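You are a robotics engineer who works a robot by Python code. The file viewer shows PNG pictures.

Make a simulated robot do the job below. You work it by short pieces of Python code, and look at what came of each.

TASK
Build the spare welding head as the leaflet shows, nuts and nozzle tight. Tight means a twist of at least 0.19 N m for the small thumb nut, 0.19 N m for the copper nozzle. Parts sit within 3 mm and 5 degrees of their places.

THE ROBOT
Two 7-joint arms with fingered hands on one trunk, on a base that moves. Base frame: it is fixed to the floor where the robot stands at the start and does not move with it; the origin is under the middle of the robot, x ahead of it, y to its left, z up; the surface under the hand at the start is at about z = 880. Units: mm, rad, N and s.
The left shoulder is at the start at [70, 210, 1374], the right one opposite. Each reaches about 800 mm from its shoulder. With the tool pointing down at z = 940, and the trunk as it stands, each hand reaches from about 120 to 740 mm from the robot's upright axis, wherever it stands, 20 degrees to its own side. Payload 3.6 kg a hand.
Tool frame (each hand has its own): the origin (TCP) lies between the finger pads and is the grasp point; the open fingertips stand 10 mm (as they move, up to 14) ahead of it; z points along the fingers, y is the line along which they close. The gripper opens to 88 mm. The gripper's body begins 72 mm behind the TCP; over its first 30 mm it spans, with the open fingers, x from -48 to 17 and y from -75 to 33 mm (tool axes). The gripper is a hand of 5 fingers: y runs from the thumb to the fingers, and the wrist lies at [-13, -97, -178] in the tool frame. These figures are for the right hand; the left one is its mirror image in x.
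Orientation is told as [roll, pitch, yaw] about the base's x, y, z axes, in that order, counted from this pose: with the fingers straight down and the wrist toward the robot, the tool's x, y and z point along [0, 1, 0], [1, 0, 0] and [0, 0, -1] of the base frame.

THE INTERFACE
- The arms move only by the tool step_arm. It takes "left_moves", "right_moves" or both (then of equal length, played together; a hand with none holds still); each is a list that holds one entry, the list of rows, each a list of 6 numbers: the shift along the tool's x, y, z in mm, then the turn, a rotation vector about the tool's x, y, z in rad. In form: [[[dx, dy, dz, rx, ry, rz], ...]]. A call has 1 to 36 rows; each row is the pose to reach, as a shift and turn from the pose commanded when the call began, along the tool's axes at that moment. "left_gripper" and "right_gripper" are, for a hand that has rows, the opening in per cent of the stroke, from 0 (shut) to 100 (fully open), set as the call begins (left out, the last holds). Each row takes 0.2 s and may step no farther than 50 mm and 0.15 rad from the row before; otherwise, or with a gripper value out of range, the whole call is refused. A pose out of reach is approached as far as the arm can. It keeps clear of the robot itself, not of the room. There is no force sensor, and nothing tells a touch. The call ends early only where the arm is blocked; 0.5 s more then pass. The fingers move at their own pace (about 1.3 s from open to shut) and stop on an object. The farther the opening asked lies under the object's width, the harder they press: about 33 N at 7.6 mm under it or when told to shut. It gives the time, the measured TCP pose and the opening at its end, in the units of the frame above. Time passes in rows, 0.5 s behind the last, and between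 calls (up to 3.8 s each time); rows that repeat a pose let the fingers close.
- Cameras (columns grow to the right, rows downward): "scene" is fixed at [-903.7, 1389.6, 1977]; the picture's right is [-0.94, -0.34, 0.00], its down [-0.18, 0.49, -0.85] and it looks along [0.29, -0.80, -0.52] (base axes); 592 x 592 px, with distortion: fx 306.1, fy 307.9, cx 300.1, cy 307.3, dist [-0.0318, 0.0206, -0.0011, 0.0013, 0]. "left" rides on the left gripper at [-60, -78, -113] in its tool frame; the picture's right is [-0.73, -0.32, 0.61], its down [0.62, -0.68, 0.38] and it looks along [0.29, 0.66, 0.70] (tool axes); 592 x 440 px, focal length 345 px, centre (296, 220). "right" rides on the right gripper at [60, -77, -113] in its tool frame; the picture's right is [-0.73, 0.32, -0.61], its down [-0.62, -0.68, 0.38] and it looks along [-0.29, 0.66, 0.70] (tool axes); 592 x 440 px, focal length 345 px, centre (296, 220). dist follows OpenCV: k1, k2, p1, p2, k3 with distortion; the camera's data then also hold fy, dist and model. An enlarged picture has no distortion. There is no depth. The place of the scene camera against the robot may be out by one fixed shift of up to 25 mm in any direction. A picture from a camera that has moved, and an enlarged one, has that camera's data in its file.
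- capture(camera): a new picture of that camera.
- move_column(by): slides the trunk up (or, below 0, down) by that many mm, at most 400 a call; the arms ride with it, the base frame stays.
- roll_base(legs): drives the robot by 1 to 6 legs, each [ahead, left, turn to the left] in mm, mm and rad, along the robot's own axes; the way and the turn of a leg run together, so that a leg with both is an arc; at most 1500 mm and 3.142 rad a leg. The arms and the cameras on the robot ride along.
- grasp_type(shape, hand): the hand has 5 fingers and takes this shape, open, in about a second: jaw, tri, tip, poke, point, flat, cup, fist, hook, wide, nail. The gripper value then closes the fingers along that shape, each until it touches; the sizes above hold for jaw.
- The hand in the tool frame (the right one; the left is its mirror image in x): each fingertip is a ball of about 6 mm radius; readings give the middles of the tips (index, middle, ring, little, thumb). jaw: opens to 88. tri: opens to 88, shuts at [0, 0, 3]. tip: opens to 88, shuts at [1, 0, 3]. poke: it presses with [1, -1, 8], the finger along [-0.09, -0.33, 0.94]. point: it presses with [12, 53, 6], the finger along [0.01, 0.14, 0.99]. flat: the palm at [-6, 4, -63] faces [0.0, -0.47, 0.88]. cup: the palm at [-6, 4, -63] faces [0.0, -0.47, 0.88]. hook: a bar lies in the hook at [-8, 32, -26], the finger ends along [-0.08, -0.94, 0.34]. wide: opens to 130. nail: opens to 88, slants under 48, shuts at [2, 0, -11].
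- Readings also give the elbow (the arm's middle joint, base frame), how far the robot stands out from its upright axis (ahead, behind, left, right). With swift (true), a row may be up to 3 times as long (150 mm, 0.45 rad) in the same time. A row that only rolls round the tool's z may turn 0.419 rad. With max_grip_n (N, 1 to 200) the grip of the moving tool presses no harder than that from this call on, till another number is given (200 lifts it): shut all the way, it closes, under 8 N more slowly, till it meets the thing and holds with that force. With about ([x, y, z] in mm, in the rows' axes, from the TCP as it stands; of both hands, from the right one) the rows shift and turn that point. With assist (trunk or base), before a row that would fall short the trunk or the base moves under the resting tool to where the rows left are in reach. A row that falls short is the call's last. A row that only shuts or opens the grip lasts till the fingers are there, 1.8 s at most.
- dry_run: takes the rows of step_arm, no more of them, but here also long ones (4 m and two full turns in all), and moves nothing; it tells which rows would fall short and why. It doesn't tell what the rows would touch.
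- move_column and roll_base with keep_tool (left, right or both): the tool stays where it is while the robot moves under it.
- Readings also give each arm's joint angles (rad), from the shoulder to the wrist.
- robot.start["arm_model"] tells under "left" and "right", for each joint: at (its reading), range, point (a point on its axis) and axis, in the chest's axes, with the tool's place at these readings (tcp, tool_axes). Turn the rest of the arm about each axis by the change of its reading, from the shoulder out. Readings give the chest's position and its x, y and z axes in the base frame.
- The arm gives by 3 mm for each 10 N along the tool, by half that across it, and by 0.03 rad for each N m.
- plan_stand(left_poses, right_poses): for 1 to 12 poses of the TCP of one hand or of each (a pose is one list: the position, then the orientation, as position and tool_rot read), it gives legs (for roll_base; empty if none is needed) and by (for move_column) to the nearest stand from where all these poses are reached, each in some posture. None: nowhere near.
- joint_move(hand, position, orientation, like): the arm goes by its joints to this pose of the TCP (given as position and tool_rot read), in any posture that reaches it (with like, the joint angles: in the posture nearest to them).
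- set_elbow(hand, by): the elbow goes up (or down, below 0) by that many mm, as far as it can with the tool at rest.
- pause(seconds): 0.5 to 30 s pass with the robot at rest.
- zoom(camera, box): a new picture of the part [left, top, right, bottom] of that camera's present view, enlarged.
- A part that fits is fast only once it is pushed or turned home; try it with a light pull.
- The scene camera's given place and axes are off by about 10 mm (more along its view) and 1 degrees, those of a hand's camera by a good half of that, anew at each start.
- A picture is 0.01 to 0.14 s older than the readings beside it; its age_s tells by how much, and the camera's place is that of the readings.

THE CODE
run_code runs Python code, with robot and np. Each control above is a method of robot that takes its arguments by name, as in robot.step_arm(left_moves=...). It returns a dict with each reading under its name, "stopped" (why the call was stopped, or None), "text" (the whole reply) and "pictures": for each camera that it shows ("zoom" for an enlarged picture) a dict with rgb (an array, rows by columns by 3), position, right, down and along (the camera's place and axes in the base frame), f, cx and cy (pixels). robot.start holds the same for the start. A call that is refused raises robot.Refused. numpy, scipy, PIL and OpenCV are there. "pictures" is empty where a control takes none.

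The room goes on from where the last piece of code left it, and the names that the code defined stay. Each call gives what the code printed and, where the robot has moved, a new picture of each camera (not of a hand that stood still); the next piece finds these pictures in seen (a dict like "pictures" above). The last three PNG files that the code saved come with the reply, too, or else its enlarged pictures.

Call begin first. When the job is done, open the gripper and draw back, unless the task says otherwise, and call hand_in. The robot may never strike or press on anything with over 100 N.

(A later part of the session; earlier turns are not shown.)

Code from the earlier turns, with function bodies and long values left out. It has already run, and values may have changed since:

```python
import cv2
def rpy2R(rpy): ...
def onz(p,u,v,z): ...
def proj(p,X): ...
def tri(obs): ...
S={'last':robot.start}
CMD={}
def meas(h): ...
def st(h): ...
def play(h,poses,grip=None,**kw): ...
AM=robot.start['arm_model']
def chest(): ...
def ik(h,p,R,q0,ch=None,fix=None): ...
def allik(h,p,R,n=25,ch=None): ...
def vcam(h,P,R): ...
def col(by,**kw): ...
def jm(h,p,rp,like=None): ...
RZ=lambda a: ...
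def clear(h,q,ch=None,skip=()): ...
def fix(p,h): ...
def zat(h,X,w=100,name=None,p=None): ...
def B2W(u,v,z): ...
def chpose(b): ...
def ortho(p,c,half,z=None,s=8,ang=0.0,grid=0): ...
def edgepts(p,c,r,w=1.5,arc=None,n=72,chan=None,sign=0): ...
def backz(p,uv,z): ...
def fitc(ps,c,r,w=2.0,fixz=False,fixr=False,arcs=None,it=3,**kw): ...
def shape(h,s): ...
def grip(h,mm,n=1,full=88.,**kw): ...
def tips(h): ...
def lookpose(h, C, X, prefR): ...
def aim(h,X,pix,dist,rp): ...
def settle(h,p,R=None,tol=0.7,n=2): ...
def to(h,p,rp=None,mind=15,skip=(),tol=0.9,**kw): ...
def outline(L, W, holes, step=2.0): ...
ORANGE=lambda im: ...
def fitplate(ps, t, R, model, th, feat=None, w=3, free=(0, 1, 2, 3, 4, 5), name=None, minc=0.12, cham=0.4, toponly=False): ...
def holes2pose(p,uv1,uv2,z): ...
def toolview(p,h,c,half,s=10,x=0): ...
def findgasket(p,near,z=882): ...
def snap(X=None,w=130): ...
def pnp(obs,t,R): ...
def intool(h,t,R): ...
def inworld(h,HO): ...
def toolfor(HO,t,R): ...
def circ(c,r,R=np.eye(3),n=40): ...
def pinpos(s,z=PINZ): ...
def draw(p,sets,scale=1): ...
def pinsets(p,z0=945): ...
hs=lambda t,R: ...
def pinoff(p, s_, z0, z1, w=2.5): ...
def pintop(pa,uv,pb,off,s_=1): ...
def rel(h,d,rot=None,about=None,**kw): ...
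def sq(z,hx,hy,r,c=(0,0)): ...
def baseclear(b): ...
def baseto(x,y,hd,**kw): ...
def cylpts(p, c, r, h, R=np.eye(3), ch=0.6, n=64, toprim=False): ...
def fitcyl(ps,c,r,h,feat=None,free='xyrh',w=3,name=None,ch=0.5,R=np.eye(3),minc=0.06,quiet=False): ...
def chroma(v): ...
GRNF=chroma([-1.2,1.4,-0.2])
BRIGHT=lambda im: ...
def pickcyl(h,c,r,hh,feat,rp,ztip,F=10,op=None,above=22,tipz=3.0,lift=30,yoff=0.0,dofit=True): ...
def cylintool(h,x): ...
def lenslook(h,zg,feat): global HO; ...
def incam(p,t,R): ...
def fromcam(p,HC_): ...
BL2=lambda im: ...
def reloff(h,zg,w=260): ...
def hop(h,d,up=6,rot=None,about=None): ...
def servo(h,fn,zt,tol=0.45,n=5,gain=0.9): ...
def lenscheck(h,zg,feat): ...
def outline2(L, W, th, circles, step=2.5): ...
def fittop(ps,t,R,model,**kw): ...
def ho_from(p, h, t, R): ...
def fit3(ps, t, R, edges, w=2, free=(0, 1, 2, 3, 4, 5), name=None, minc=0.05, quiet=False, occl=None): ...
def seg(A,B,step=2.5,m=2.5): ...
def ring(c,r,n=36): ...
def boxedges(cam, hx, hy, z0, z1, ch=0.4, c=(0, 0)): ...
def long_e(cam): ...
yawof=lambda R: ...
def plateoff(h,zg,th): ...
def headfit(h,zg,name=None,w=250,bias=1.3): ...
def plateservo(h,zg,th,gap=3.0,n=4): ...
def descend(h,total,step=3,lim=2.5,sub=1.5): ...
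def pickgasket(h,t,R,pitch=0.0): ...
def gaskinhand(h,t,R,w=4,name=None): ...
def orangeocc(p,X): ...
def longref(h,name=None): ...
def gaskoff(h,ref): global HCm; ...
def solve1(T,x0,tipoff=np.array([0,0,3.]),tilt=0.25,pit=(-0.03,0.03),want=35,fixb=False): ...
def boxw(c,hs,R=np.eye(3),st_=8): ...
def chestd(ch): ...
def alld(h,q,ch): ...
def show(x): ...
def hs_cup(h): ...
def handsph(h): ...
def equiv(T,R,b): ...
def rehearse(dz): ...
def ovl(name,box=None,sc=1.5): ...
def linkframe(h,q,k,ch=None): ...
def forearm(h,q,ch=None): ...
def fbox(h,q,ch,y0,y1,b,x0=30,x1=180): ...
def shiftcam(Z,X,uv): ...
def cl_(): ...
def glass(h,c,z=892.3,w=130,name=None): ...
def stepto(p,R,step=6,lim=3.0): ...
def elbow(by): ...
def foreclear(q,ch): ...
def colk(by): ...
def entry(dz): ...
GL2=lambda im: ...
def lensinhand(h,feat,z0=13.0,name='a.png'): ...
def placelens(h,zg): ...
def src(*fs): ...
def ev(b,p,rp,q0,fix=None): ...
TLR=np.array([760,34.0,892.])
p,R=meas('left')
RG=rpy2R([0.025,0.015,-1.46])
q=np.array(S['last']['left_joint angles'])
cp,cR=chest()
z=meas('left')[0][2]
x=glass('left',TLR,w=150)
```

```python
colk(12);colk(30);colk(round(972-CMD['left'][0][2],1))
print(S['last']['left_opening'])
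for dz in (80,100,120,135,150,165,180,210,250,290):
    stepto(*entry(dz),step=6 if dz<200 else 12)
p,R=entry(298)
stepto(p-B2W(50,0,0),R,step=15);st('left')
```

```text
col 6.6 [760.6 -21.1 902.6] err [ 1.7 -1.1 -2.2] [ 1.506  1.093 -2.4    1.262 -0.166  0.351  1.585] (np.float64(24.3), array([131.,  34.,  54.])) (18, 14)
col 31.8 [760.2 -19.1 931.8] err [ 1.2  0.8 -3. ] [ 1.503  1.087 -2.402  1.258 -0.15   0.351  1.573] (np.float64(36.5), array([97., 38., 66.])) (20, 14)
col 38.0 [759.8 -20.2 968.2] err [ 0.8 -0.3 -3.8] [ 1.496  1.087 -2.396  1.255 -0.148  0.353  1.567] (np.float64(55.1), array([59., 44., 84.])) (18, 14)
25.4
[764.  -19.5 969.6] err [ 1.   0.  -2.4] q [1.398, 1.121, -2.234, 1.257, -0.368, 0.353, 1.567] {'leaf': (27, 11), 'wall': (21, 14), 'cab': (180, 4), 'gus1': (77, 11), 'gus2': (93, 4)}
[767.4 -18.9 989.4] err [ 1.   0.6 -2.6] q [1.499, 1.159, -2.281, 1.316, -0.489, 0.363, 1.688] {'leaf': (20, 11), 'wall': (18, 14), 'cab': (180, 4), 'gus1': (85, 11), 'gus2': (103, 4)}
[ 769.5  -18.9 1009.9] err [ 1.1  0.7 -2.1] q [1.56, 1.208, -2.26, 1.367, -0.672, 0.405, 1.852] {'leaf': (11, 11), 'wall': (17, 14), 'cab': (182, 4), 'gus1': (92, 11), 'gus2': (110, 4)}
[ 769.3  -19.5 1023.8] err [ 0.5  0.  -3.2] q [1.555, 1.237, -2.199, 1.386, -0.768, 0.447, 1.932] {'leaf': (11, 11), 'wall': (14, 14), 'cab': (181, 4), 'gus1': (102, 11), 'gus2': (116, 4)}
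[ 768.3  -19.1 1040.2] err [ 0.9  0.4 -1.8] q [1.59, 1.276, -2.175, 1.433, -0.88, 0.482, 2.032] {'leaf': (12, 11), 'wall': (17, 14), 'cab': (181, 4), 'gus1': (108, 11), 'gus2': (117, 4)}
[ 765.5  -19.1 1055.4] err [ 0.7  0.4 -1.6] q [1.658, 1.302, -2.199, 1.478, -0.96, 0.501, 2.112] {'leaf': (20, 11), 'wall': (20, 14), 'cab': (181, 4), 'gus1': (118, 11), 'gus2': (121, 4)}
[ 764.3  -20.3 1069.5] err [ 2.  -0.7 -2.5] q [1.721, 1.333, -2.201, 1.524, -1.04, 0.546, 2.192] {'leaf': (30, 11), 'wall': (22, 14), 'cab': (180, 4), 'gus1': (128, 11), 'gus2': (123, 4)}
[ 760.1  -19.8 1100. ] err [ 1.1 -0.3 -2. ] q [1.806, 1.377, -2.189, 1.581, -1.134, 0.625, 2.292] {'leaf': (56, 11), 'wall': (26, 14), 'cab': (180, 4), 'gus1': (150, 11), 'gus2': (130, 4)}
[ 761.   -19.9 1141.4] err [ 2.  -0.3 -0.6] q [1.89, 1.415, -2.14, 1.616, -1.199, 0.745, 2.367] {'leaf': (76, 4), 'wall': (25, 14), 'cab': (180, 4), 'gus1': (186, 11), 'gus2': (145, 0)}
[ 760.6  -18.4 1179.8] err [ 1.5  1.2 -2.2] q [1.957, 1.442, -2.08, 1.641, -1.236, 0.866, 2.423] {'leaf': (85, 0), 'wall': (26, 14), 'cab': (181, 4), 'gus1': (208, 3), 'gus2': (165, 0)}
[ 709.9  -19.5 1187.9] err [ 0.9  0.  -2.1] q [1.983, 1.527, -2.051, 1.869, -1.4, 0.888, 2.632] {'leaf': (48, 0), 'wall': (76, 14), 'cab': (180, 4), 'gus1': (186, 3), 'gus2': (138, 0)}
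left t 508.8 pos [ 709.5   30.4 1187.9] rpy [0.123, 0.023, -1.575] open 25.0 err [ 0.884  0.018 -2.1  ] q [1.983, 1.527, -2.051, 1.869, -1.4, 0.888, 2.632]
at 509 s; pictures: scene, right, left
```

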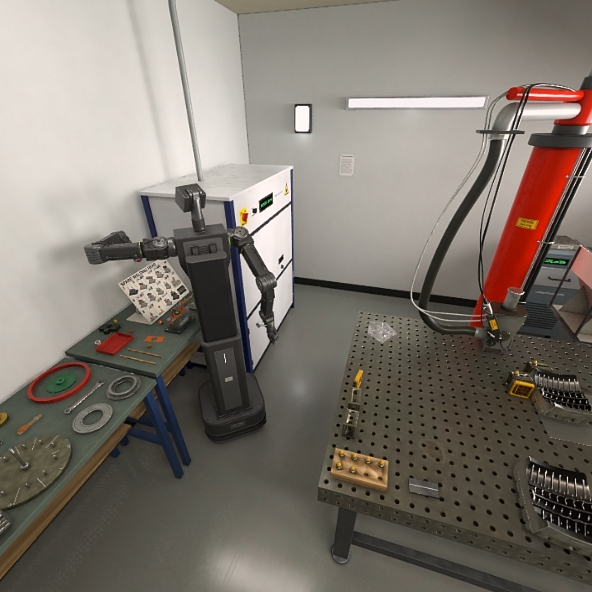

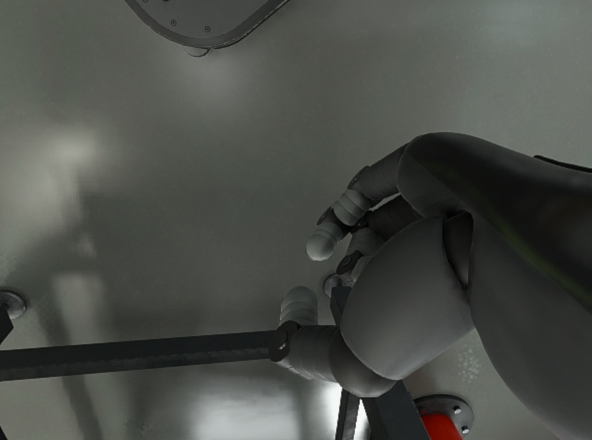

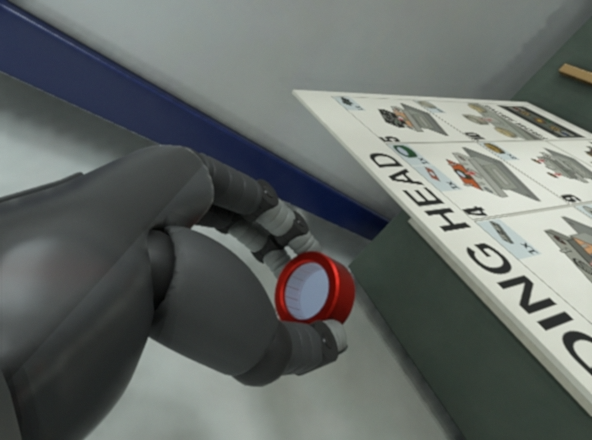

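```python
baseto(-150,122,-0.84)
baseto(-150,122,0)
baseto(-230,-10,0)
st('left')
q=np.array(S['last']['left_joint angles'])
for z in (1100,1000,950,892):
    q,e=ik('left',np.array([255,365,z]),rpy2R([0.02,0.013,-0.74]),q);print(z,q.round(2),round(e,1),{k:v for k,v in clear('left',q).items() if v[0]<80})
```

```text
base [-147.2, 125.8, -0.841] [-150.1, 120.8, 1386.4]
base [-152.2, 121.1, 0.001] [-151.2, 117.0, 1385.7]
base [-227.6, -13.9, 0.005] [-229.0, -13.5, 1387.0]
left t 516.0 pos [ 239.   379.5 1189.4] rpy [0.131, 0.018, -0.73] open 25.0 err [0. 0. 0.] q [1.983, 1.532, -2.049, 1.874, -1.405, 0.881, 2.632]
1100 [ 1.73  1.36 -2.11  1.69 -1.18  0.63  2.45] 0.0 {}
1000 [ 1.39  1.23 -2.04  1.51 -0.97  0.42  2.18] 0.0 {'head': (72, 4), 'plate': (65, 0)}
950 [ 1.18  1.15 -1.91  1.37 -0.82  0.37  1.98] 0.0 {'head': (72, 4), 'table': (60, 0), 'plate': (47, 4), 'clutter': (36, 0)}
892 [ 0.94  1.03 -1.73  1.16 -0.67  0.38  1.76] 0.0 {'head': (72, 4), 'table': (2, 0), 'plate': (48, 4), 'clutter': (-21, 1)}
at 516 s; pictures: scene, right, left
```

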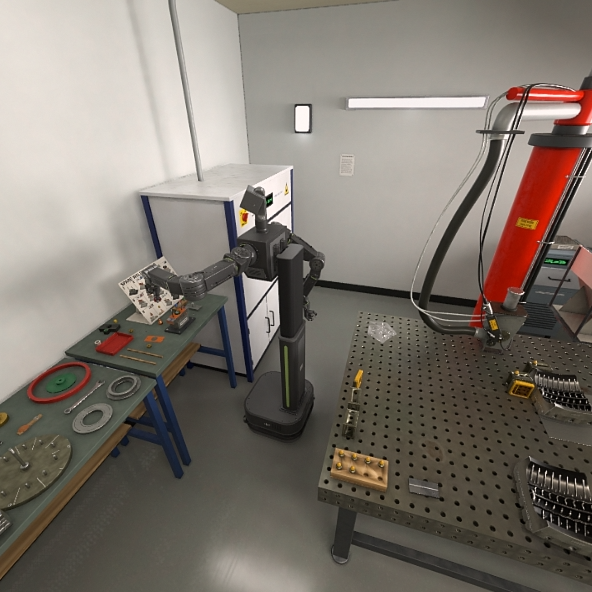

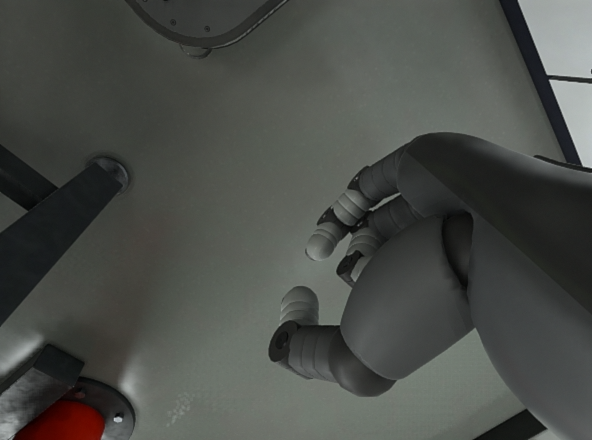

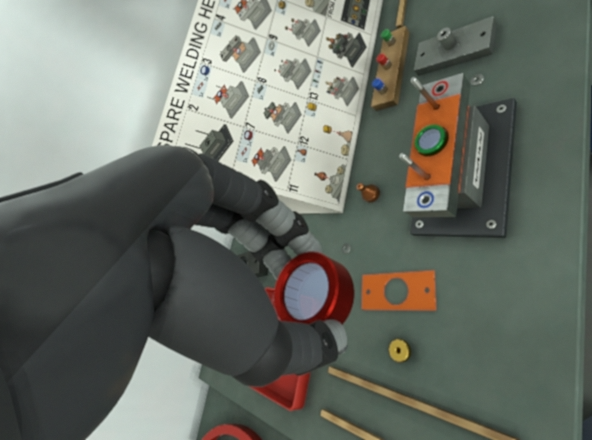

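```python
to('left',[255,365,1000],[0.022,0.013,-0.74],step=30,tol=None)
to('left',[255,365,910],mind=None,step=20)
to('left',[255,365,894],mind=None,step=5,tol=0.5)
descend('left',4,step=2,sub=1)
st('left')
grip('left',48,n=4,max_grip_n=200)
rel('left',[0,0,30],step=8)
rel('left',[0,0,40],step=20)
x=glass('left',[255,365],w=130,name='a.png');RLENS=x[:2].copy()
```

```text
left t 518.0 pos [256.3 368.  997.4] rpy [0.016, 0.011, -0.737] open 25.0 err [ 1.3  3.  -2.6] q [1.419, 1.23, -2.07, 1.518, -0.956, 0.408, 2.176]
left t 520.8 pos [255.3 364.8 911.9] rpy [0.023, 0.019, -0.74] open 25.0 err [ 0.3 -0.2  1.9] q [1.07, 1.079, -1.869, 1.278, -0.709, 0.344, 1.852]
left t 523.4 pos [254.  363.2 893.6] rpy [0.016, 0.009, -0.74] open 25.0 err [-1.  -1.8 -0.4] q [0.976, 1.044, -1.789, 1.208, -0.649, 0.356, 1.759]
 z 891.3 err [-1.2 -0.8 -0.7] drot [-0.009  0.002  0.   ] open 25.0
 z 890.2 err [-0.1 -1.9  0.2] drot [-0.009  0.002  0.002] open 24.8
left t 525.0 pos [254.9 363.1 890.2] rpy [0.014, 0.008, -0.738] open 24.8 err [-0.1 -1.9  0.2] q [0.963, 1.037, -1.778, 1.199, -0.642, 0.356, 1.749]
glass [249.892 364.381 892.3    11.805] 0.105 [72]
at 530 s; pictures: scene, left, a.png
```

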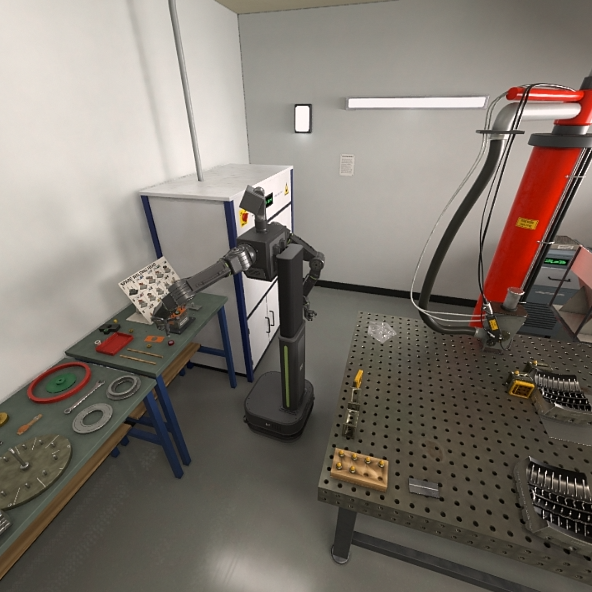

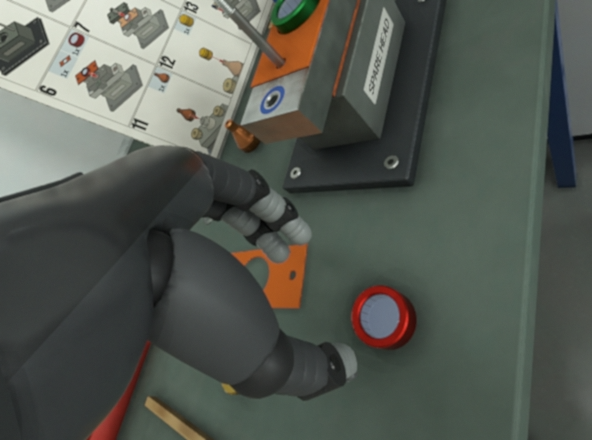

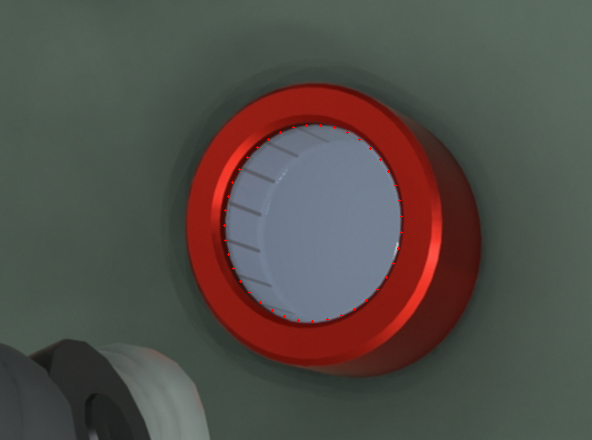

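```python
print(np.array(AM['left']['range']).round(2))
BBc=np.array([694.65,383.65,896.]);Rb=rpy2R([0,0,-1.246])
PB=BBc+12.5*np.array([np.cos(1.896),np.sin(1.896),0])
for b in ([80,205,0,-80],[80,205,-0.3,-80],[80,230,-0.5,-80],[40,230,0,-100],[90,200,0,20],[90,230,-0.3,0]):
    print(b,baseclear(b).min().round())
    o=allik('left',PB,Rb,n=16,ch=chpose(b))
    seenb=set()
    for q,mar,el in o:
        k=(q[5]>0)
        if k in seenb: continue
        seenb.add(k);print('   ',q.round(2),round(mar,2),el.round(),{k:v[0] for k,v in clear('left',q,chpose(b)).items() if v[0]<60})
```

```text
[[-1.15  2.97]
 [-0.4   2.57]
 [-2.57  2.57]
 [ 0.03  2.51]
 [-2.86  2.86]
 [-1.41  1.41]
 [-3.    3.  ]]
[80, 205, 0, -80] 70.0
    [ 1.25  0.52 -1.78  0.8   2.34 -0.84 -1.37] 0.52 [ 413.  540. 1201.] {'wall': 57, 'table': 7, 'clutter': -17}
    [ 1.02  0.5  -1.17  0.8  -1.37  1.03  1.9 ] 0.39 [ 395.  536. 1157.] {'wall': 57, 'table': 7, 'clutter': -17}
[80, 205, -0.3, -80] 78.0
    [1.52 0.07 2.34 1.2  1.86 1.28 0.72] 0.13 [ 509.  335. 1260.] {'wall': 57, 'table': 7, 'clutter': -17}
    [ 1.48  0.03  2.25  1.2  -1.2  -1.34 -2.4 ] 0.08 [ 506.  326. 1249.] {'wall': 57, 'table': 7, 'clutter': -17}
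[80, 230, -0.5, -80] 67.0
    [ 1.07  1.33 -1.69  1.38 -0.79  0.56  1.86] 0.85 [ 456.  593. 1244.] {'wall': 57, 'table': 7, 'clutter': -17}
    [ 0.96  1.33 -1.55  1.38  2.29 -0.58 -1.25] 0.57 [ 453.  595. 1238.] {'wall': 57, 'table': 7, 'clutter': -17}
[40, 230, 0, -100] 51.0
    [ 1.16  0.16 -0.84  0.2   1.53 -1.16 -1.49] 0.16 [ 397.  466. 1172.] {'wall': 57, 'table': 7, 'clutter': -17}
    [1.31 0.04 2.57 0.2  1.34 1.14 1.43] 0.0 [ 397.  465. 1173.] {'wall': 57, 'table': 7, 'clutter': -17}
[90, 200, 0, 20] 75.0
[90, 230, -0.3, 0] 65.0
    [ 1.08  0.87 -1.86  1.   -0.55  0.56  1.6 ] 0.71 [ 462.  560. 1266.] {'wall': 57, 'table': 7, 'clutter': -17}
    [ 0.77  0.87 -1.25  1.    2.04 -0.72 -1.31] 0.7 [ 433.  568. 1225.] {'wall': 57, 'table': 7, 'clutter': -17}
at 530 s; pictures: none, as the robot has not moved
```

```python
to('left',[240,365,1190],[0.02,0.013,-0.74],tol=None)
shape('left','jaw')
cp=chest()[0]
Pj=np.array([cp[0]+430,cp[1]+260,1150]);rpj=[0,0,-0.3]
for q,mar,el in allik('left',Pj,rpy2R(rpj),n=12): print(q.round(2),round(mar,2),el.round())
```

```text
left t 532.5 pos [ 240.4  364.7 1191.2] rpy [0.012, 0.008, -0.74] open 48.8 err [ 0.4 -0.3  1.2] q [1.873, 1.491, -1.943, 1.827, -1.276, 0.918, 2.615]
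[-0.91  1.82  0.61  2.31  0.94 -0.76  0.92] 0.2 [ -76.  489. 1425.]
[-0.58  2.21  0.1   2.31  0.68 -0.45  1.44] 0.2 [ -38.  441. 1526.]
[ 1.29  1.42 -1.49  2.31 -2.17  0.94 -2.38] 0.2 [ -90.  494. 1368.]
[ 0.89  1.4  -1.08  2.31 -2.17  0.99 -2.43] 0.2 [ -93.  493. 1350.]
[ 0.17  1.02 -0.16  2.31  0.9  -1.36  0.42] 0.05 [-106.  454. 1229.]
[ 2.27 -0.34  2.57  2.31  2.17  1.01  0.76] 0.0 [  81.  107. 1557.]
[-1.15  1.76  0.89  2.31  0.96 -0.83  0.86] 0.0 [ -81.  492. 1403.]
[ 0.15  0.96 -0.12  2.31  0.89 -1.41  0.38] 0.0 [-106.  445. 1215.]
[ 2.27  1.31 -2.57  2.31 -2.2   0.75 -2.21] 0.0 [ -75.  488. 1429.]
[ 0.15  0.96 -0.12  2.31  0.89 -1.41  0.38] 0.0 [-106.  445. 1215.]
[ 2.22 -0.4   2.52  2.31  2.18  1.07  0.81] 0.0 [  83.   92. 1544.]
at 533 s; pictures: scene, left
```

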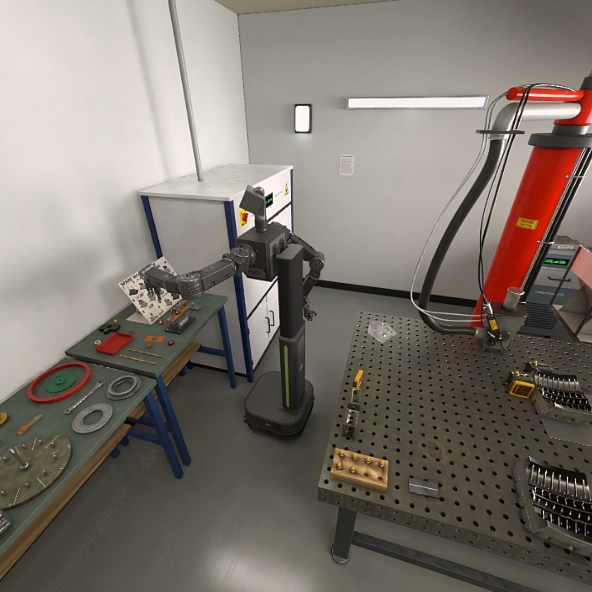

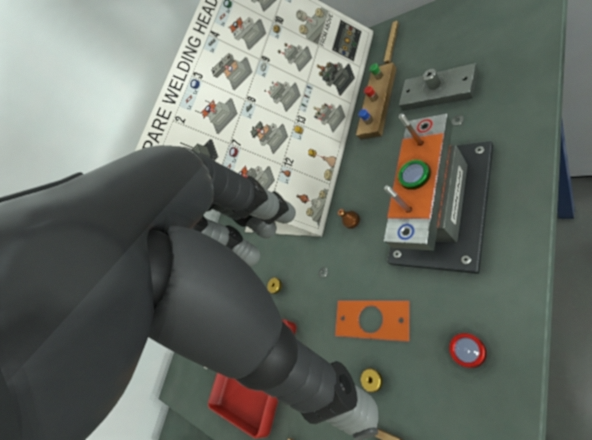

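```python
Pj=np.array([240,340,1170.]);rpj=[0,0,-0.6]
q,e=ik('left',Pj,rpy2R(rpj),np.array([1.5,1.4,-1.6,1.9,1.6,-0.95,-0.3]));print(q.round(2),e)
jm('left',Pj,rpj,like=q)
to('left',[240,300,1120],[0,0,-0.6],tol=None)
```

```text
[ 1.48  1.49 -1.6   1.92  1.66 -0.83 -0.23] 2.9387864416538895e-06
left t 536.7 pos [ 239.9  339.9 1169.8] rpy [-0.002, -0.005, -0.601] open 87.0 err [-0.1 -0.1 -0.2] q [1.649, 1.492, -1.756, 1.934, 1.672, -0.831, -0.22]
left t 537.7 pos [ 239.8  299.  1120.3] rpy [-0.004, -0.003, -0.601] open 87.0 err [-0.2 -1.   0.3] q [1.546, 1.41, -1.812, 1.986, 1.478, -0.684, -0.024]
at 538 s; pictures: scene, left
```

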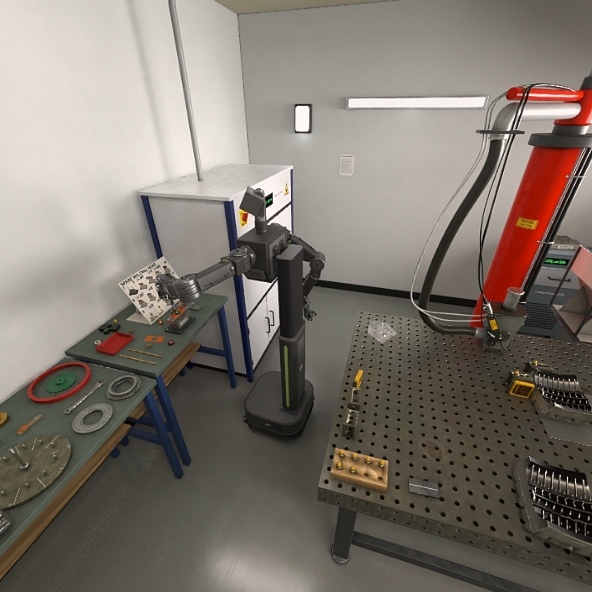

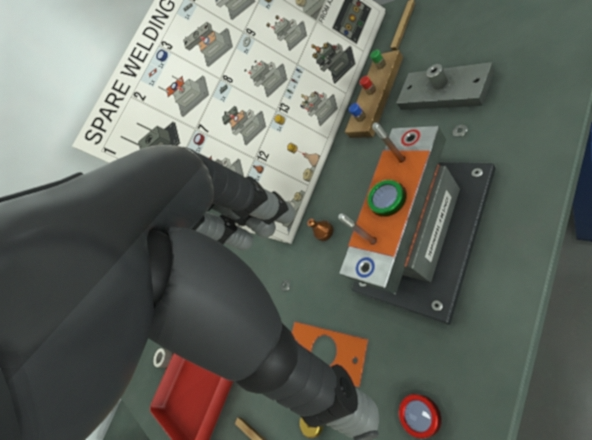

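```python
q0=np.array(S['last']['left_joint angles']);qr=np.array(S['last']['right_joint angles'])
for b in ([-228,215,0],[-228,215,-0.25],[-50,215,-0.25],[80,215,-0.25]):
    ch=chpose(b+[12]);print(b,baseclear(b).min().round(),{k:v[0] for k,v in clear('left',q0,ch).items() if v[0]<120},{k:v[0] for k,v in clear('right',qr,ch).items() if v[0]<200})
for dz in (12,-50):
  ch=chpose([80,215,-0.25,dz]);q=q0
  for P,yw in (([640,400,1080],-1.0),([690,396,1000],-1.246),([690,396,896],-1.246)):
    q,e=ik('left',np.array(P,float),rpy2R([0,0,yw]),q,ch);print(dz,P,q.round(2),round(e,1),{k:v[0] for k,v in clear('left',q,ch).items() if v[0]<80})
```

```text
[-228, 215, 0] 234.0 {} {}
[-228, 215, -0.25] 232.0 {} {}
[-50, 215, -0.25] 117.0 {} {}
[80, 215, -0.25] 80.0 {'leaf': 82} {'cab': 184}
12 [640, 400, 1080] [ 1.41  1.28 -1.79  1.74  1.74 -0.6  -0.45] 0.0 {}
12 [690, 396, 1000] [ 1.12  0.99 -1.56  1.2   2.12 -0.75 -1.16] 0.0 {'wall': 57}
12 [690, 396, 896] [ 0.89  0.74 -1.44  0.78  2.26 -0.75 -1.5 ] 0.0 {'wall': 57, 'table': 7, 'clutter': -17}
-50 [640, 400, 1080] [ 1.54  1.33 -1.75  1.81  1.75 -0.75 -0.39] 0.0 {}
-50 [690, 396, 1000] [ 1.27  1.07 -1.62  1.34  2.08 -0.81 -1.02] 0.0 {'wall': 57}
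-50 [690, 396, 896] [ 1.03  0.91 -1.55  1.07  2.19 -0.72 -1.29] 0.0 {'wall': 57, 'table': 7, 'clutter': -17}
at 538 s; pictures: none, as the robot has not moved
```

```python
baseto(-228,215,-0.25)
baseto(80,215,-0.25)
col(-50)
to('left',[690,396,1000],[0,0,-1.246],tol=None)
B1=zat('left',[690,396,900],230,'a.png')
```

```text
base [-228.1, 215.4, -0.253] [-228.1, 217.6, 1380.5]
base [78.9, 217.5, -0.252] [77.8, 217.7, 1379.3]
chest [80.4, 217.1, 1329.3]
left t 545.7 pos [ 691.5  396.5 1000.6] rpy [0.001, 0.001, -1.248] open 87.0 err [1.5 0.5 0.6] q [1.312, 1.07, -1.688, 1.349, 2.108, -0.777, -1.035]
at 546 s; pictures: scene, right, left, a.png
```

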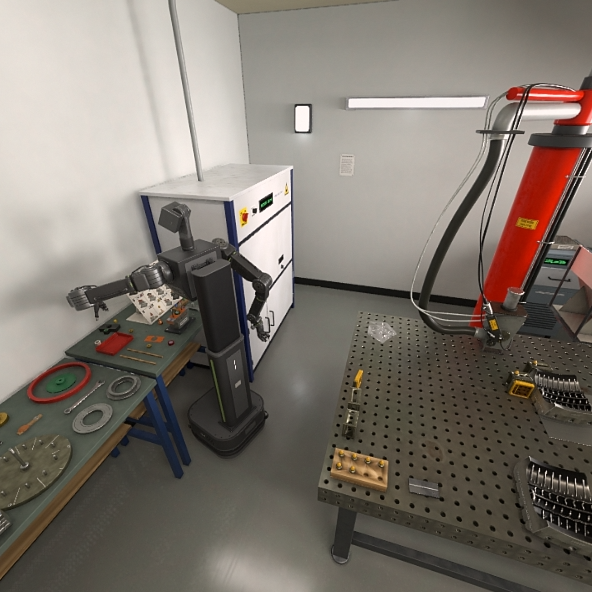

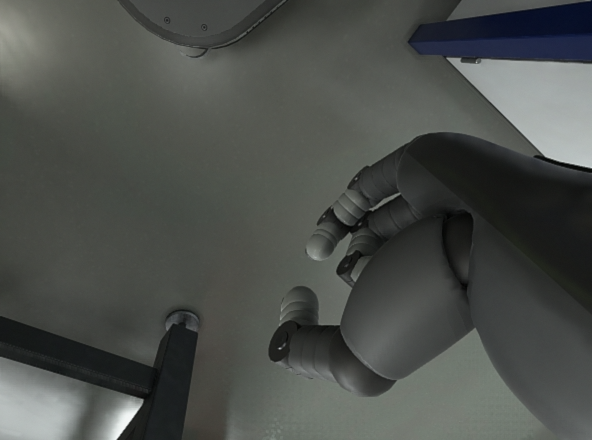

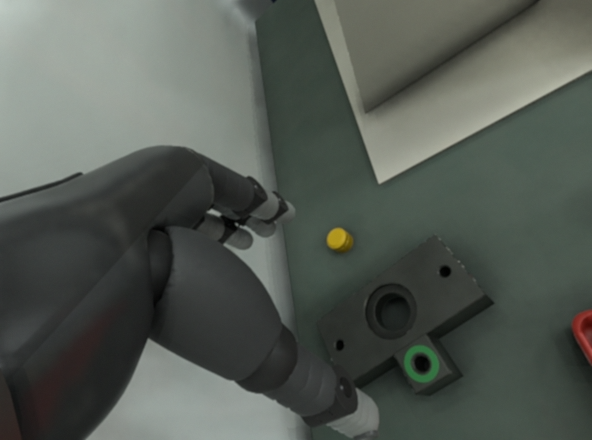

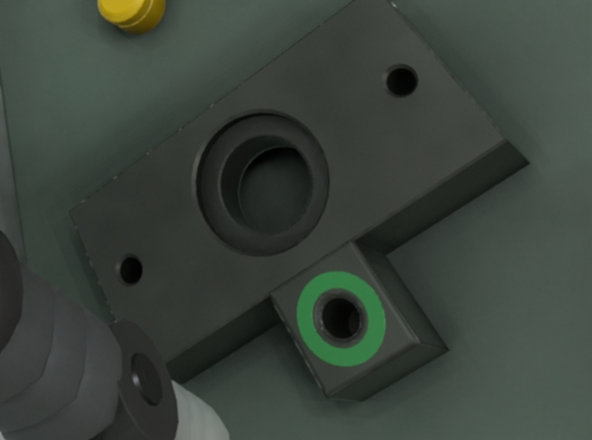

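```python
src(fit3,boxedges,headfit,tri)
to('left',[720,380,985],[0,0,-0.9],tol=None)
B2=zat('left',[690,396,900],260,'a.png')
to('left',[715,385,950],[0,0,-1.246],tol=None)
B3=zat('left',[690,396,900],300,'b.png')
```

```text
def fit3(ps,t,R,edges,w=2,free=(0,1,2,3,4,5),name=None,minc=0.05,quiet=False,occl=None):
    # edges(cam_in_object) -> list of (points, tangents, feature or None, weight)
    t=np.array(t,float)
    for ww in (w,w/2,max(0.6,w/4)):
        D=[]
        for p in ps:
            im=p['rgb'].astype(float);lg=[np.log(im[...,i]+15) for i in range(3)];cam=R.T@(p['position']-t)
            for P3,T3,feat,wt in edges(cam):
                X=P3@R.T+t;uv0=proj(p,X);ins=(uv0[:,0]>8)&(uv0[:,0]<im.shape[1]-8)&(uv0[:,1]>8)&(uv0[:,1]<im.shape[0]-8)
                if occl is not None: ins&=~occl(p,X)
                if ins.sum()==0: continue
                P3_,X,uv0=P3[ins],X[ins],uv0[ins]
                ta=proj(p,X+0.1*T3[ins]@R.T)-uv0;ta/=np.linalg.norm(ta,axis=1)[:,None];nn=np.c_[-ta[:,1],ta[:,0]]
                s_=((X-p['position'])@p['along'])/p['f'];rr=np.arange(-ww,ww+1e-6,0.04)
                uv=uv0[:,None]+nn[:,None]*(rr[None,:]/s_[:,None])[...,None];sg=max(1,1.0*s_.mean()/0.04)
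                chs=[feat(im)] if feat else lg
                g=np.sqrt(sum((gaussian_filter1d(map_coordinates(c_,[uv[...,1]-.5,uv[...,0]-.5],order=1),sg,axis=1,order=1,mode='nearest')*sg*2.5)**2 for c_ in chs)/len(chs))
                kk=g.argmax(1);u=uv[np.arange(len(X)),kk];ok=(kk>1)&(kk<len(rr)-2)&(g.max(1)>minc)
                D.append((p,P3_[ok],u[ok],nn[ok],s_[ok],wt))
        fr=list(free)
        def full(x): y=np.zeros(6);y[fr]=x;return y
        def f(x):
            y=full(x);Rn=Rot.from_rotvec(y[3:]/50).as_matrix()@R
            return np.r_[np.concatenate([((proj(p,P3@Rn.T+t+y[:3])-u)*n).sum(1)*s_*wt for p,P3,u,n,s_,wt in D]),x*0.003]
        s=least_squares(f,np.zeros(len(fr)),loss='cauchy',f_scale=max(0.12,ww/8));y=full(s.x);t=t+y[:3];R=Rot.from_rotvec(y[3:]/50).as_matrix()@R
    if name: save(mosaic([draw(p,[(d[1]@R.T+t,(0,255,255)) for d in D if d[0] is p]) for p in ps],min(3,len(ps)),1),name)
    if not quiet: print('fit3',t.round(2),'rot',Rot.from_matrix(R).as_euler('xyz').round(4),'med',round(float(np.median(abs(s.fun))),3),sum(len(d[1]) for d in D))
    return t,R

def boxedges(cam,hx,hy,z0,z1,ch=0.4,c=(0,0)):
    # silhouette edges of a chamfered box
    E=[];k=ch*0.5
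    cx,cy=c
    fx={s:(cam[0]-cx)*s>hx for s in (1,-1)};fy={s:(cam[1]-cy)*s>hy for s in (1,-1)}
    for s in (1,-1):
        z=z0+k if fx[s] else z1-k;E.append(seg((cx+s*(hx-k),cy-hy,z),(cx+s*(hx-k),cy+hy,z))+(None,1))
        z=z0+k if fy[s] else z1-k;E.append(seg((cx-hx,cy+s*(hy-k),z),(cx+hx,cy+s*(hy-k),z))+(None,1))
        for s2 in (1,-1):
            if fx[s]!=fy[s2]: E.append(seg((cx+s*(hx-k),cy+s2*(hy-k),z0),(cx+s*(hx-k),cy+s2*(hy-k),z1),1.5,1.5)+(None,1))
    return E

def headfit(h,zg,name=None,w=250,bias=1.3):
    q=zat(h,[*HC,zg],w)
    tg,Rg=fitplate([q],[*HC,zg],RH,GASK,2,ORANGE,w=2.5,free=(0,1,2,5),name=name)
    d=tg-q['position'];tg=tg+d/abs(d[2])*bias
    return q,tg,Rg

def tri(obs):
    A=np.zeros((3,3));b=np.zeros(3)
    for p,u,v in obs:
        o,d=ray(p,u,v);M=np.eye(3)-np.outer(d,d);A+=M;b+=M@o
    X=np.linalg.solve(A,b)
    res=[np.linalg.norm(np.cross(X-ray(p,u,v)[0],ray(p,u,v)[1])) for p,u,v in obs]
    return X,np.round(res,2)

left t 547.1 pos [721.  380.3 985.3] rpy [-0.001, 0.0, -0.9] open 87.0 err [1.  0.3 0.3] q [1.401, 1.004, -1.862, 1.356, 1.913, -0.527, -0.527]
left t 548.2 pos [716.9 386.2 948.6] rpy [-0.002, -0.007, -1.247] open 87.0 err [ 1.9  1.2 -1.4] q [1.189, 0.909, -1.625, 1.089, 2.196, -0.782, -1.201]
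at 548 s; pictures: scene, left, a.png, b.png
```

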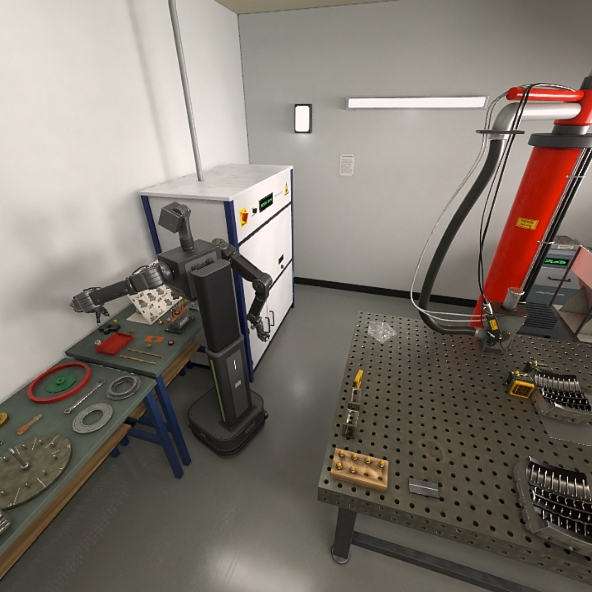

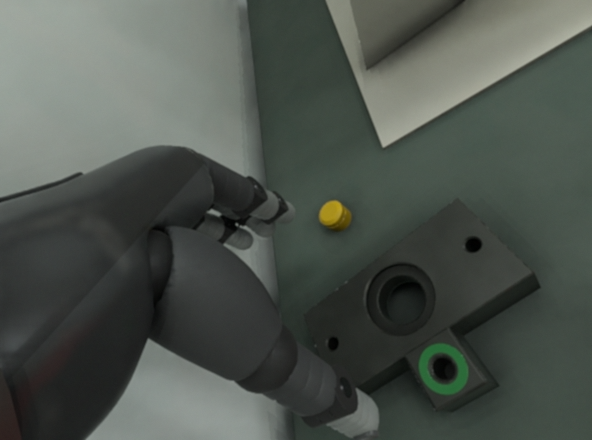

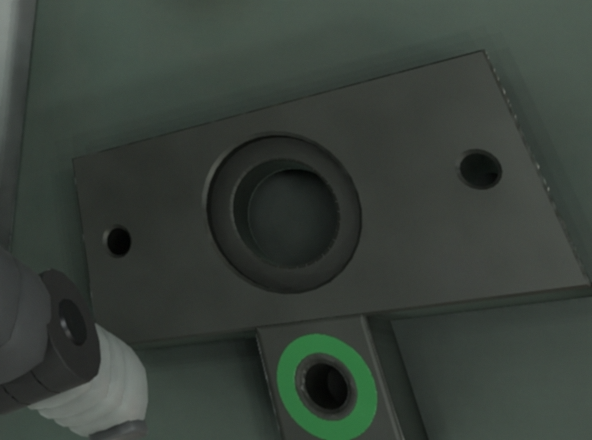

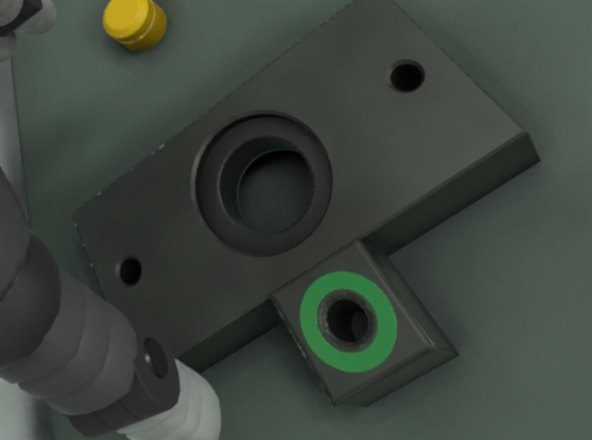

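```python
for nm,o in dict(h1=[(B1,401,80),(B2,480,169),(B3,407,76)],h2=[(B1,131,270),(B2,118,241),(B3,129,271)],port=[(B1,341,317),(B2,327,385),(B3,347,321)],
  lugBR=[(B1,356,241),(B3,362,241),(B2,363,315)],lugFR=[(B1,418,342),(B3,436,346)],lugBL=[(B1,273,296),(B3,273,296),(B2,258,329)],bodyFR=[(B1,505,141),(B3,527,132)],bodyFRb=[(B1,529,162),(B3,540,160)],bodyBL=[(B1,70,212),(B2,74,158),(B3,74,218)]).items():
    print(nm,*tri(o))
t0,R0_=holes2pose(B3,(129,271),(407,76),902)
print(t0,yawof(R0_))
for p in (B1,B2,B3): print(fitc([p],np.r_[onz(p,*{id(B1):(341,317),id(B2):(327,385),id(B3):(347,321)}[id(p)],903)],9.6,w=1.5,fixr=True))
```

```text
h1 [651.889 371.435 902.489] [0.64 0.29 0.55]
h2 [731.125 399.781 904.167] [0.49 0.31 0.79]
port [680.114 419.707 902.289] [0.6  0.35 0.83]
lugBR [672.997 404.405 901.256] [0.84 0.39 0.48]
lugFR [665.691 426.631 899.727] [0.32 0.32]
lugBL [695.053 412.283 901.918] [0.45 0.67 0.25]
bodyFR [635.378 389.879 898.732] [0.26 0.26]
bodyFRb [635.31  388.625 871.516] [0.31 0.31]
bodyBL [750.449 379.813 900.061] [0.83 0.49 0.96]
holes [733.17 399.6  902.  ] [652.408 371.528 902.   ] 85.50136734201003
[692.789 385.564 902.   ] -1.2362679074059781
(array([677.694, 420.375, 909.548,   9.6  ]), 0.002, [72])
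(array([678.55 , 419.602, 908.17 ,   9.6  ]), 0.002, [61])
(array([679.371, 420.746, 907.827,   9.6  ]), 0.002, [72])
at 548 s; pictures: none, as the robot has not moved
```

```python
print(fitc([B1,B2,B3],[680.1,419.7,903],9.9,w=1.5))
print(fitc([B1,B2,B3],[692,385.6,903],18.1,w=2))
print(fitc([B1,B2,B3],[651.9,371.4,903],3.8,w=1))
print(fitc([B1,B2,B3],[731.1,399.8,903],3.8,w=1))
Rk=RZ(-1.232);tk=np.array([691.7,385.6,904.])
for nm,X in dict(port=[680.114,419.707,904],lugBR=onz(B3,362,241,904),lugFR=onz(B3,436,346,904),lugFL=onz(B3,335,403,904),lugBL=onz(B3,273,296,904),bodyFR=onz(B3,527,132,904),bodyBL=onz(B3,74,218,904),fb=onz(B3,458,355,880),bfb=onz(B3,540,160,880)).items(): print(nm,((np.array(X)-tk)@Rk).round(1))
```

```text
(array([679.232, 419.811, 905.265,   9.77 ]), 0.103, [72, 61, 61])
(array([690.732, 386.122, 904.552,  17.491]), 0.13, [72, 72, 61])
(array([652.054, 370.822, 900.498,   3.592]), 0.204, [72, 62, 72])
(array([730.012, 399.885, 905.242,   3.34 ]), 0.098, [72, 72, 64])
port [-36.    0.4   0. ]
lugBR [-25.  -11.5   0. ]
lugFR [-48.2 -11.3   0. ]
lugFL [-48.1  12.1   0. ]
lugBL [-24.6  12.1   0. ]
bodyFR [-24.5 -51.1   0. ]
bodyBL [22.1 52.1  0. ]
fb [-48.2 -10.7 -24. ]
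bfb [-24.1 -51.3 -24. ]
at 548 s; pictures: none, as the robot has not moved
```

```python
def blk_e(cam,th=24):
    E=[]
    for P3,T3,f_,w_ in boxedges(cam,24,52,-th,0):
        k=~((P3[:,0]<-20)&(P3[:,1]>-16)&(P3[:,1]<30));
        if k.sum(): E.append((P3[k],T3[k],f_,w_))
    for P3,T3,f_,w_ in boxedges(cam,12,12,-th,0,ch=0.8,c=(-36,0)):
        k=P3[:,0]<-27
        if k.sum(): E.append((P3[k],T3[k],f_,0.7))
    return E+[ring((-36,0,0),9.65)+(GRNF,1.5),ring((0,-42,0),3.9,24)+(None,0.6),ring((0,42,0),3.9,24)+(None,0.6),ring((0,0,0),18.1,48)+(None,0.5)]
for p in (B1,B2,B3): tk_,Rk_=fit3([p],tk,Rk,blk_e,w=2.5,free=(0,1,2,5),minc=0.03)
tk,Rk=fit3([B1,B2,B3],tk,Rk,blk_e,w=2.5,free=(0,1,2,5),name='a.png',minc=0.03)
```

```text
fit3 [690.8  386.01 906.11] rot [ 0.     0.    -1.236] med 0.083 266
fit3 [691.73 385.83 903.28] rot [ 0.     0.    -1.243] med 0.134 256
fit3 [691.98 386.59 905.24] rot [ 0.     0.    -1.234] med 0.076 271
fit3 [691.9  385.78 903.61] rot [ 0.     0.    -1.238] med 0.163 795
at 548 s; pictures: a.png
```

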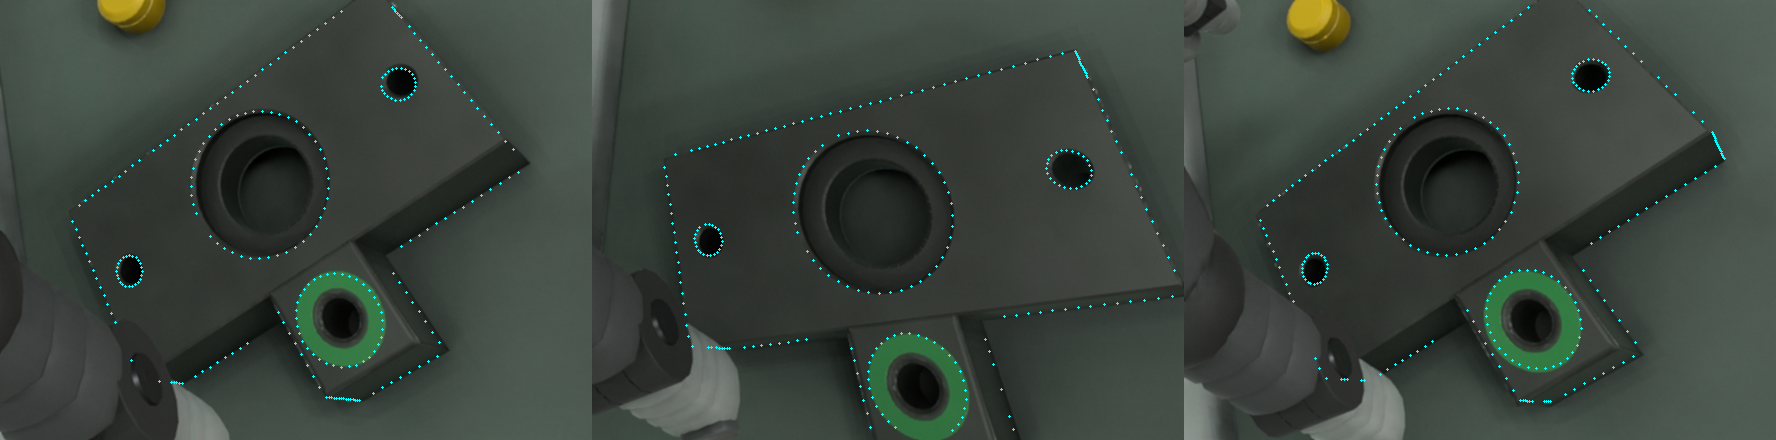

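```python
Rg=rpy2R([0,0,-1.237]);G=tk+Rk@[-12,-3,0]
to('left',[G[0],G[1],925],Rg,mind=None,step=15,grip=100,max_grip_n=200)
p=zat('left',tk+[0,0,-5],380);t1,R1=fit3([p],tk,Rk,blk_e,w=2.5,free=(0,1,5),minc=0.03,name='a.png')
print(tips('left'))
assert np.linalg.norm(t1-tk)<3
G=t1+R1@[-12,-3,0]
to('left',[G[0],G[1],912],Rg,mind=None,step=6)
descend('left',16,step=8,sub=4);st('left')
```

```text
left t 550.6 pos [684.5 396.2 925.7] rpy [0.004, -0.007, -1.235] open 87.0 err [-0.636  0.061  0.7  ] q [1.119, 0.993, -1.627, 1.225, 2.164, -0.679, -1.183]
fit3 [692.52 385.78 903.61] rot [ 0.    0.   -1.24] med 0.163 222
[[ -4.8  48.3   3.2]
 [  8.6  50.6   3.2]
 [ 22.9  50.    0.3]
 [ 35.9  48.6 -16.4]
 [  0.  -50.3   0.3]]
left t 552.9 pos [684.2 396.4 913. ] rpy [-0.001, 0.002, -1.229] open 87.0 err [-1.589  0.244  1.   ] q [1.11, 0.967, -1.651, 1.187, 2.194, -0.661, -1.21]
 z 905.4 err [-0.4  0.   1.4] drot [ 0.002 -0.     0.008] open 87.0
 z 897.3 err [-0.4  1.   1.3] drot [ 0.001 -0.001  0.008] open 87.0
left t 554.5 pos [685.4 397.2 897.3] rpy [0.001, 0.001, -1.229] open 87.0 err [-0.389  1.044  1.3  ] q [1.068, 0.939, -1.627, 1.138, 2.213, -0.658, -1.255]
at 555 s; pictures: scene, left, a.png
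```

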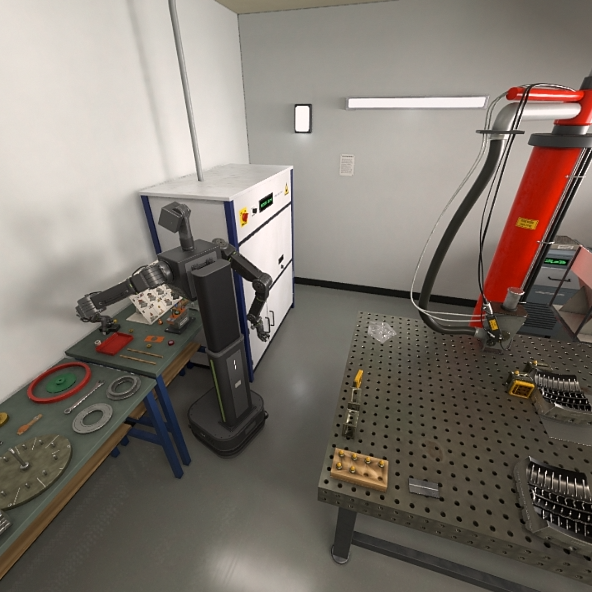

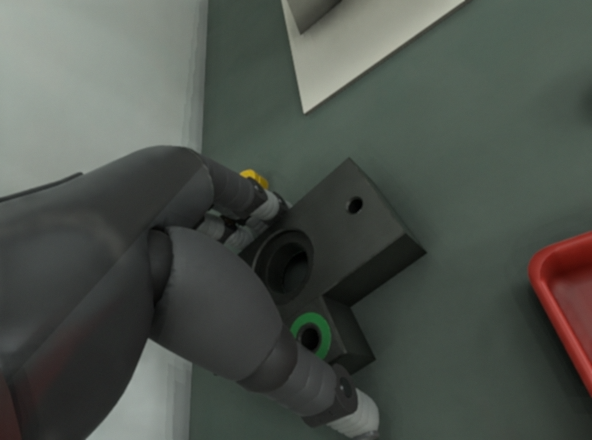

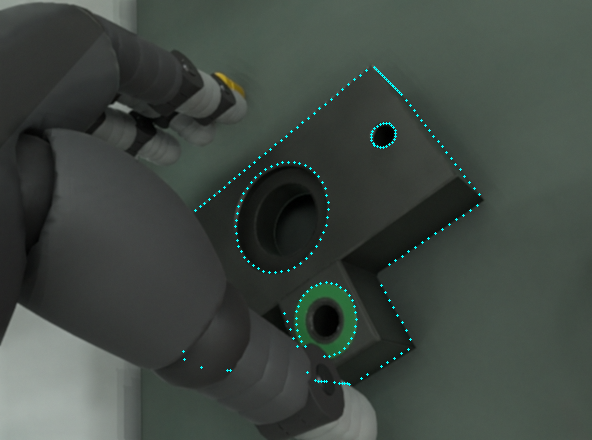

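```python
rel('left',[0,0,-1.5],step=2)
play('left',[CMD['left']]*5,grip=0,max_grip_n=30);st('left');print(tips('left'))
rel('left',[0,0,12],step=4);st('left')
def occl_hand(p,X):
    # mask of the thumb/hand in the full picture
    f=fix(vcam('left',p['tcp'],p['R']),'left');uv=proj(f,X)
    poly=np.array([[0,0],[200,140],[290,190],[300,235],[250,250],[290,320],[345,345],[385,400],[385,440],[0,440]],np.float32)
    return np.array([cv2.pointPolygonTest(poly,(float(a),float(b)),False)>=0 for a,b in uv])
p=zat('left',t1+[0,0,7],300);t2,R2=fit3([p],t1+[0,0,12],R1,blk_e,w=2.5,minc=0.03,name='a.png',occl=occl_hand)
print(ho_from(p,'left',t2,R2)[0])
```

```text
left t 556.7 pos [685.7 395.2 895.7] rpy [0.002, -0.001, -1.232] open 75.0 err [-0.089 -0.956  1.2  ] q [1.061, 0.935, -1.621, 1.133, 2.217, -0.656, -1.262]
[[ -4.6  40.6   3.8]
 [ 10.3  40.4   4.1]
 [ 22.7  41.2   1.4]
 [ 36.2  38.5 -12.1]
 [ -0.9 -37.8   3.6]]
left t 557.8 pos [685.9 396.6 907.9] rpy [0.002, 0.002, -1.228] open 74.8 err [0.111 0.444 1.4  ] q [1.089, 0.958, -1.632, 1.171, 2.189, -0.663, -1.218]
fit3 [691.74 387.28 916.39] rot [-0.011  0.029 -1.211] med 0.057 121
[ 3.603 12.513 -8.637]
at 558 s; pictures: scene, left, a.png
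```

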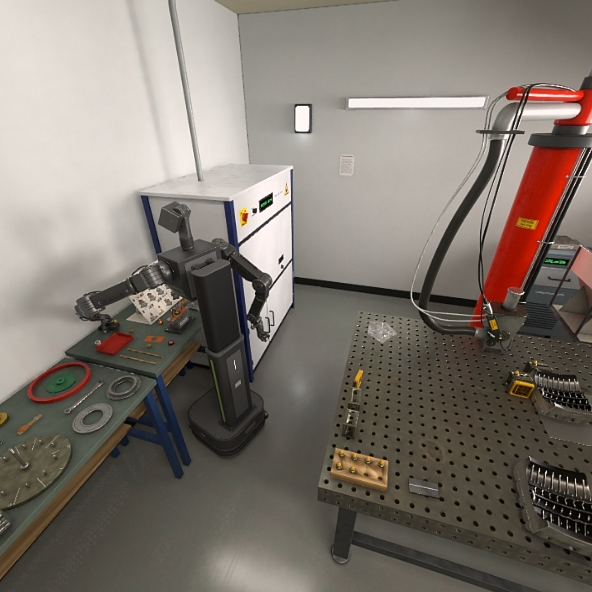

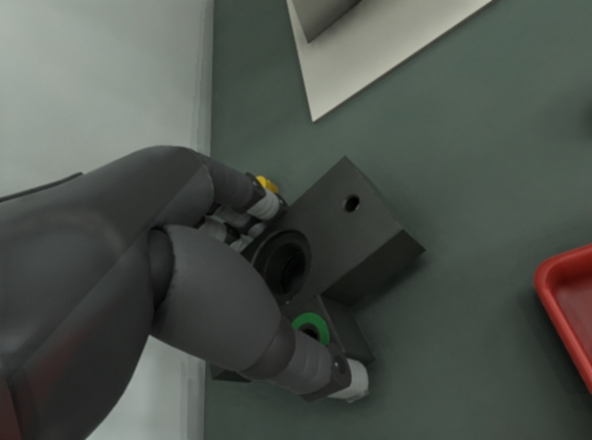

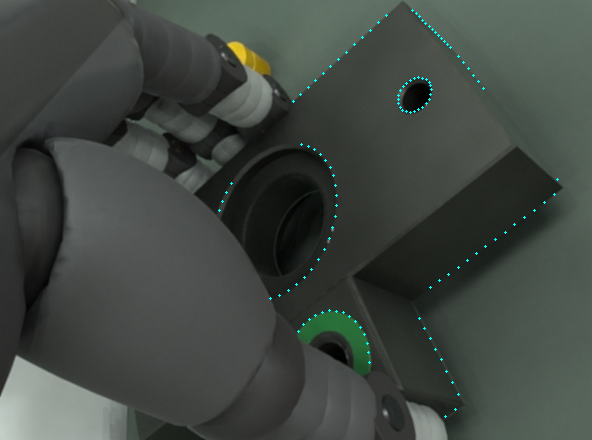

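```python
rel('left',[0,0,70],step=12)
to('left',[620,400,1040],[0,0,-0.85],step=20,tol=None,astep=0.06)
col(50)
baseto(-200,215,-0.25)
baseto(-200,215,0)
cp=chest()[0]
to('left',[cp[0]+490,cp[1]+270,1085],[0,0,0.06],step=20,tol=None,astep=0.06)
baseto(-180,-70,0)
st('left')
```

```text
left t 562.2 pos [ 618.4  400.8 1041.7] rpy [0.001, -0.007, -0.845] open 74.1 err [-1.6  0.8  1.7] q [1.447, 1.374, -1.803, 1.937, 1.415, -0.599, -0.003]
chest [81.1, 216.4, 1377.5]
base [-205.8, 211.7, -0.252] [-203.5, 214.7, 1377.3]
base [-195.3, 216.9, 0.005] [-197.0, 219.4, 1376.3]
left t 570.8 pos [ 292.4  489.6 1083.8] rpy [-0.005, -0.002, 0.057] open 74.7 err [-0.6  0.2 -1.2] q [1.393, 1.199, -1.763, 2.101, 0.688, -1.009, 1.267]
base [-184.6, -71.4, -0.005] [-181.7, -67.6, 1378.1]
left t 573.6 pos [ 308.1  200.7 1082.8] rpy [0.0, 0.004, 0.06] open 74.4 err [0. 0. 0.] q [1.391, 1.197, -1.763, 2.103, 0.688, -1.019, 1.272]
at 574 s; pictures: scene, right, left
```

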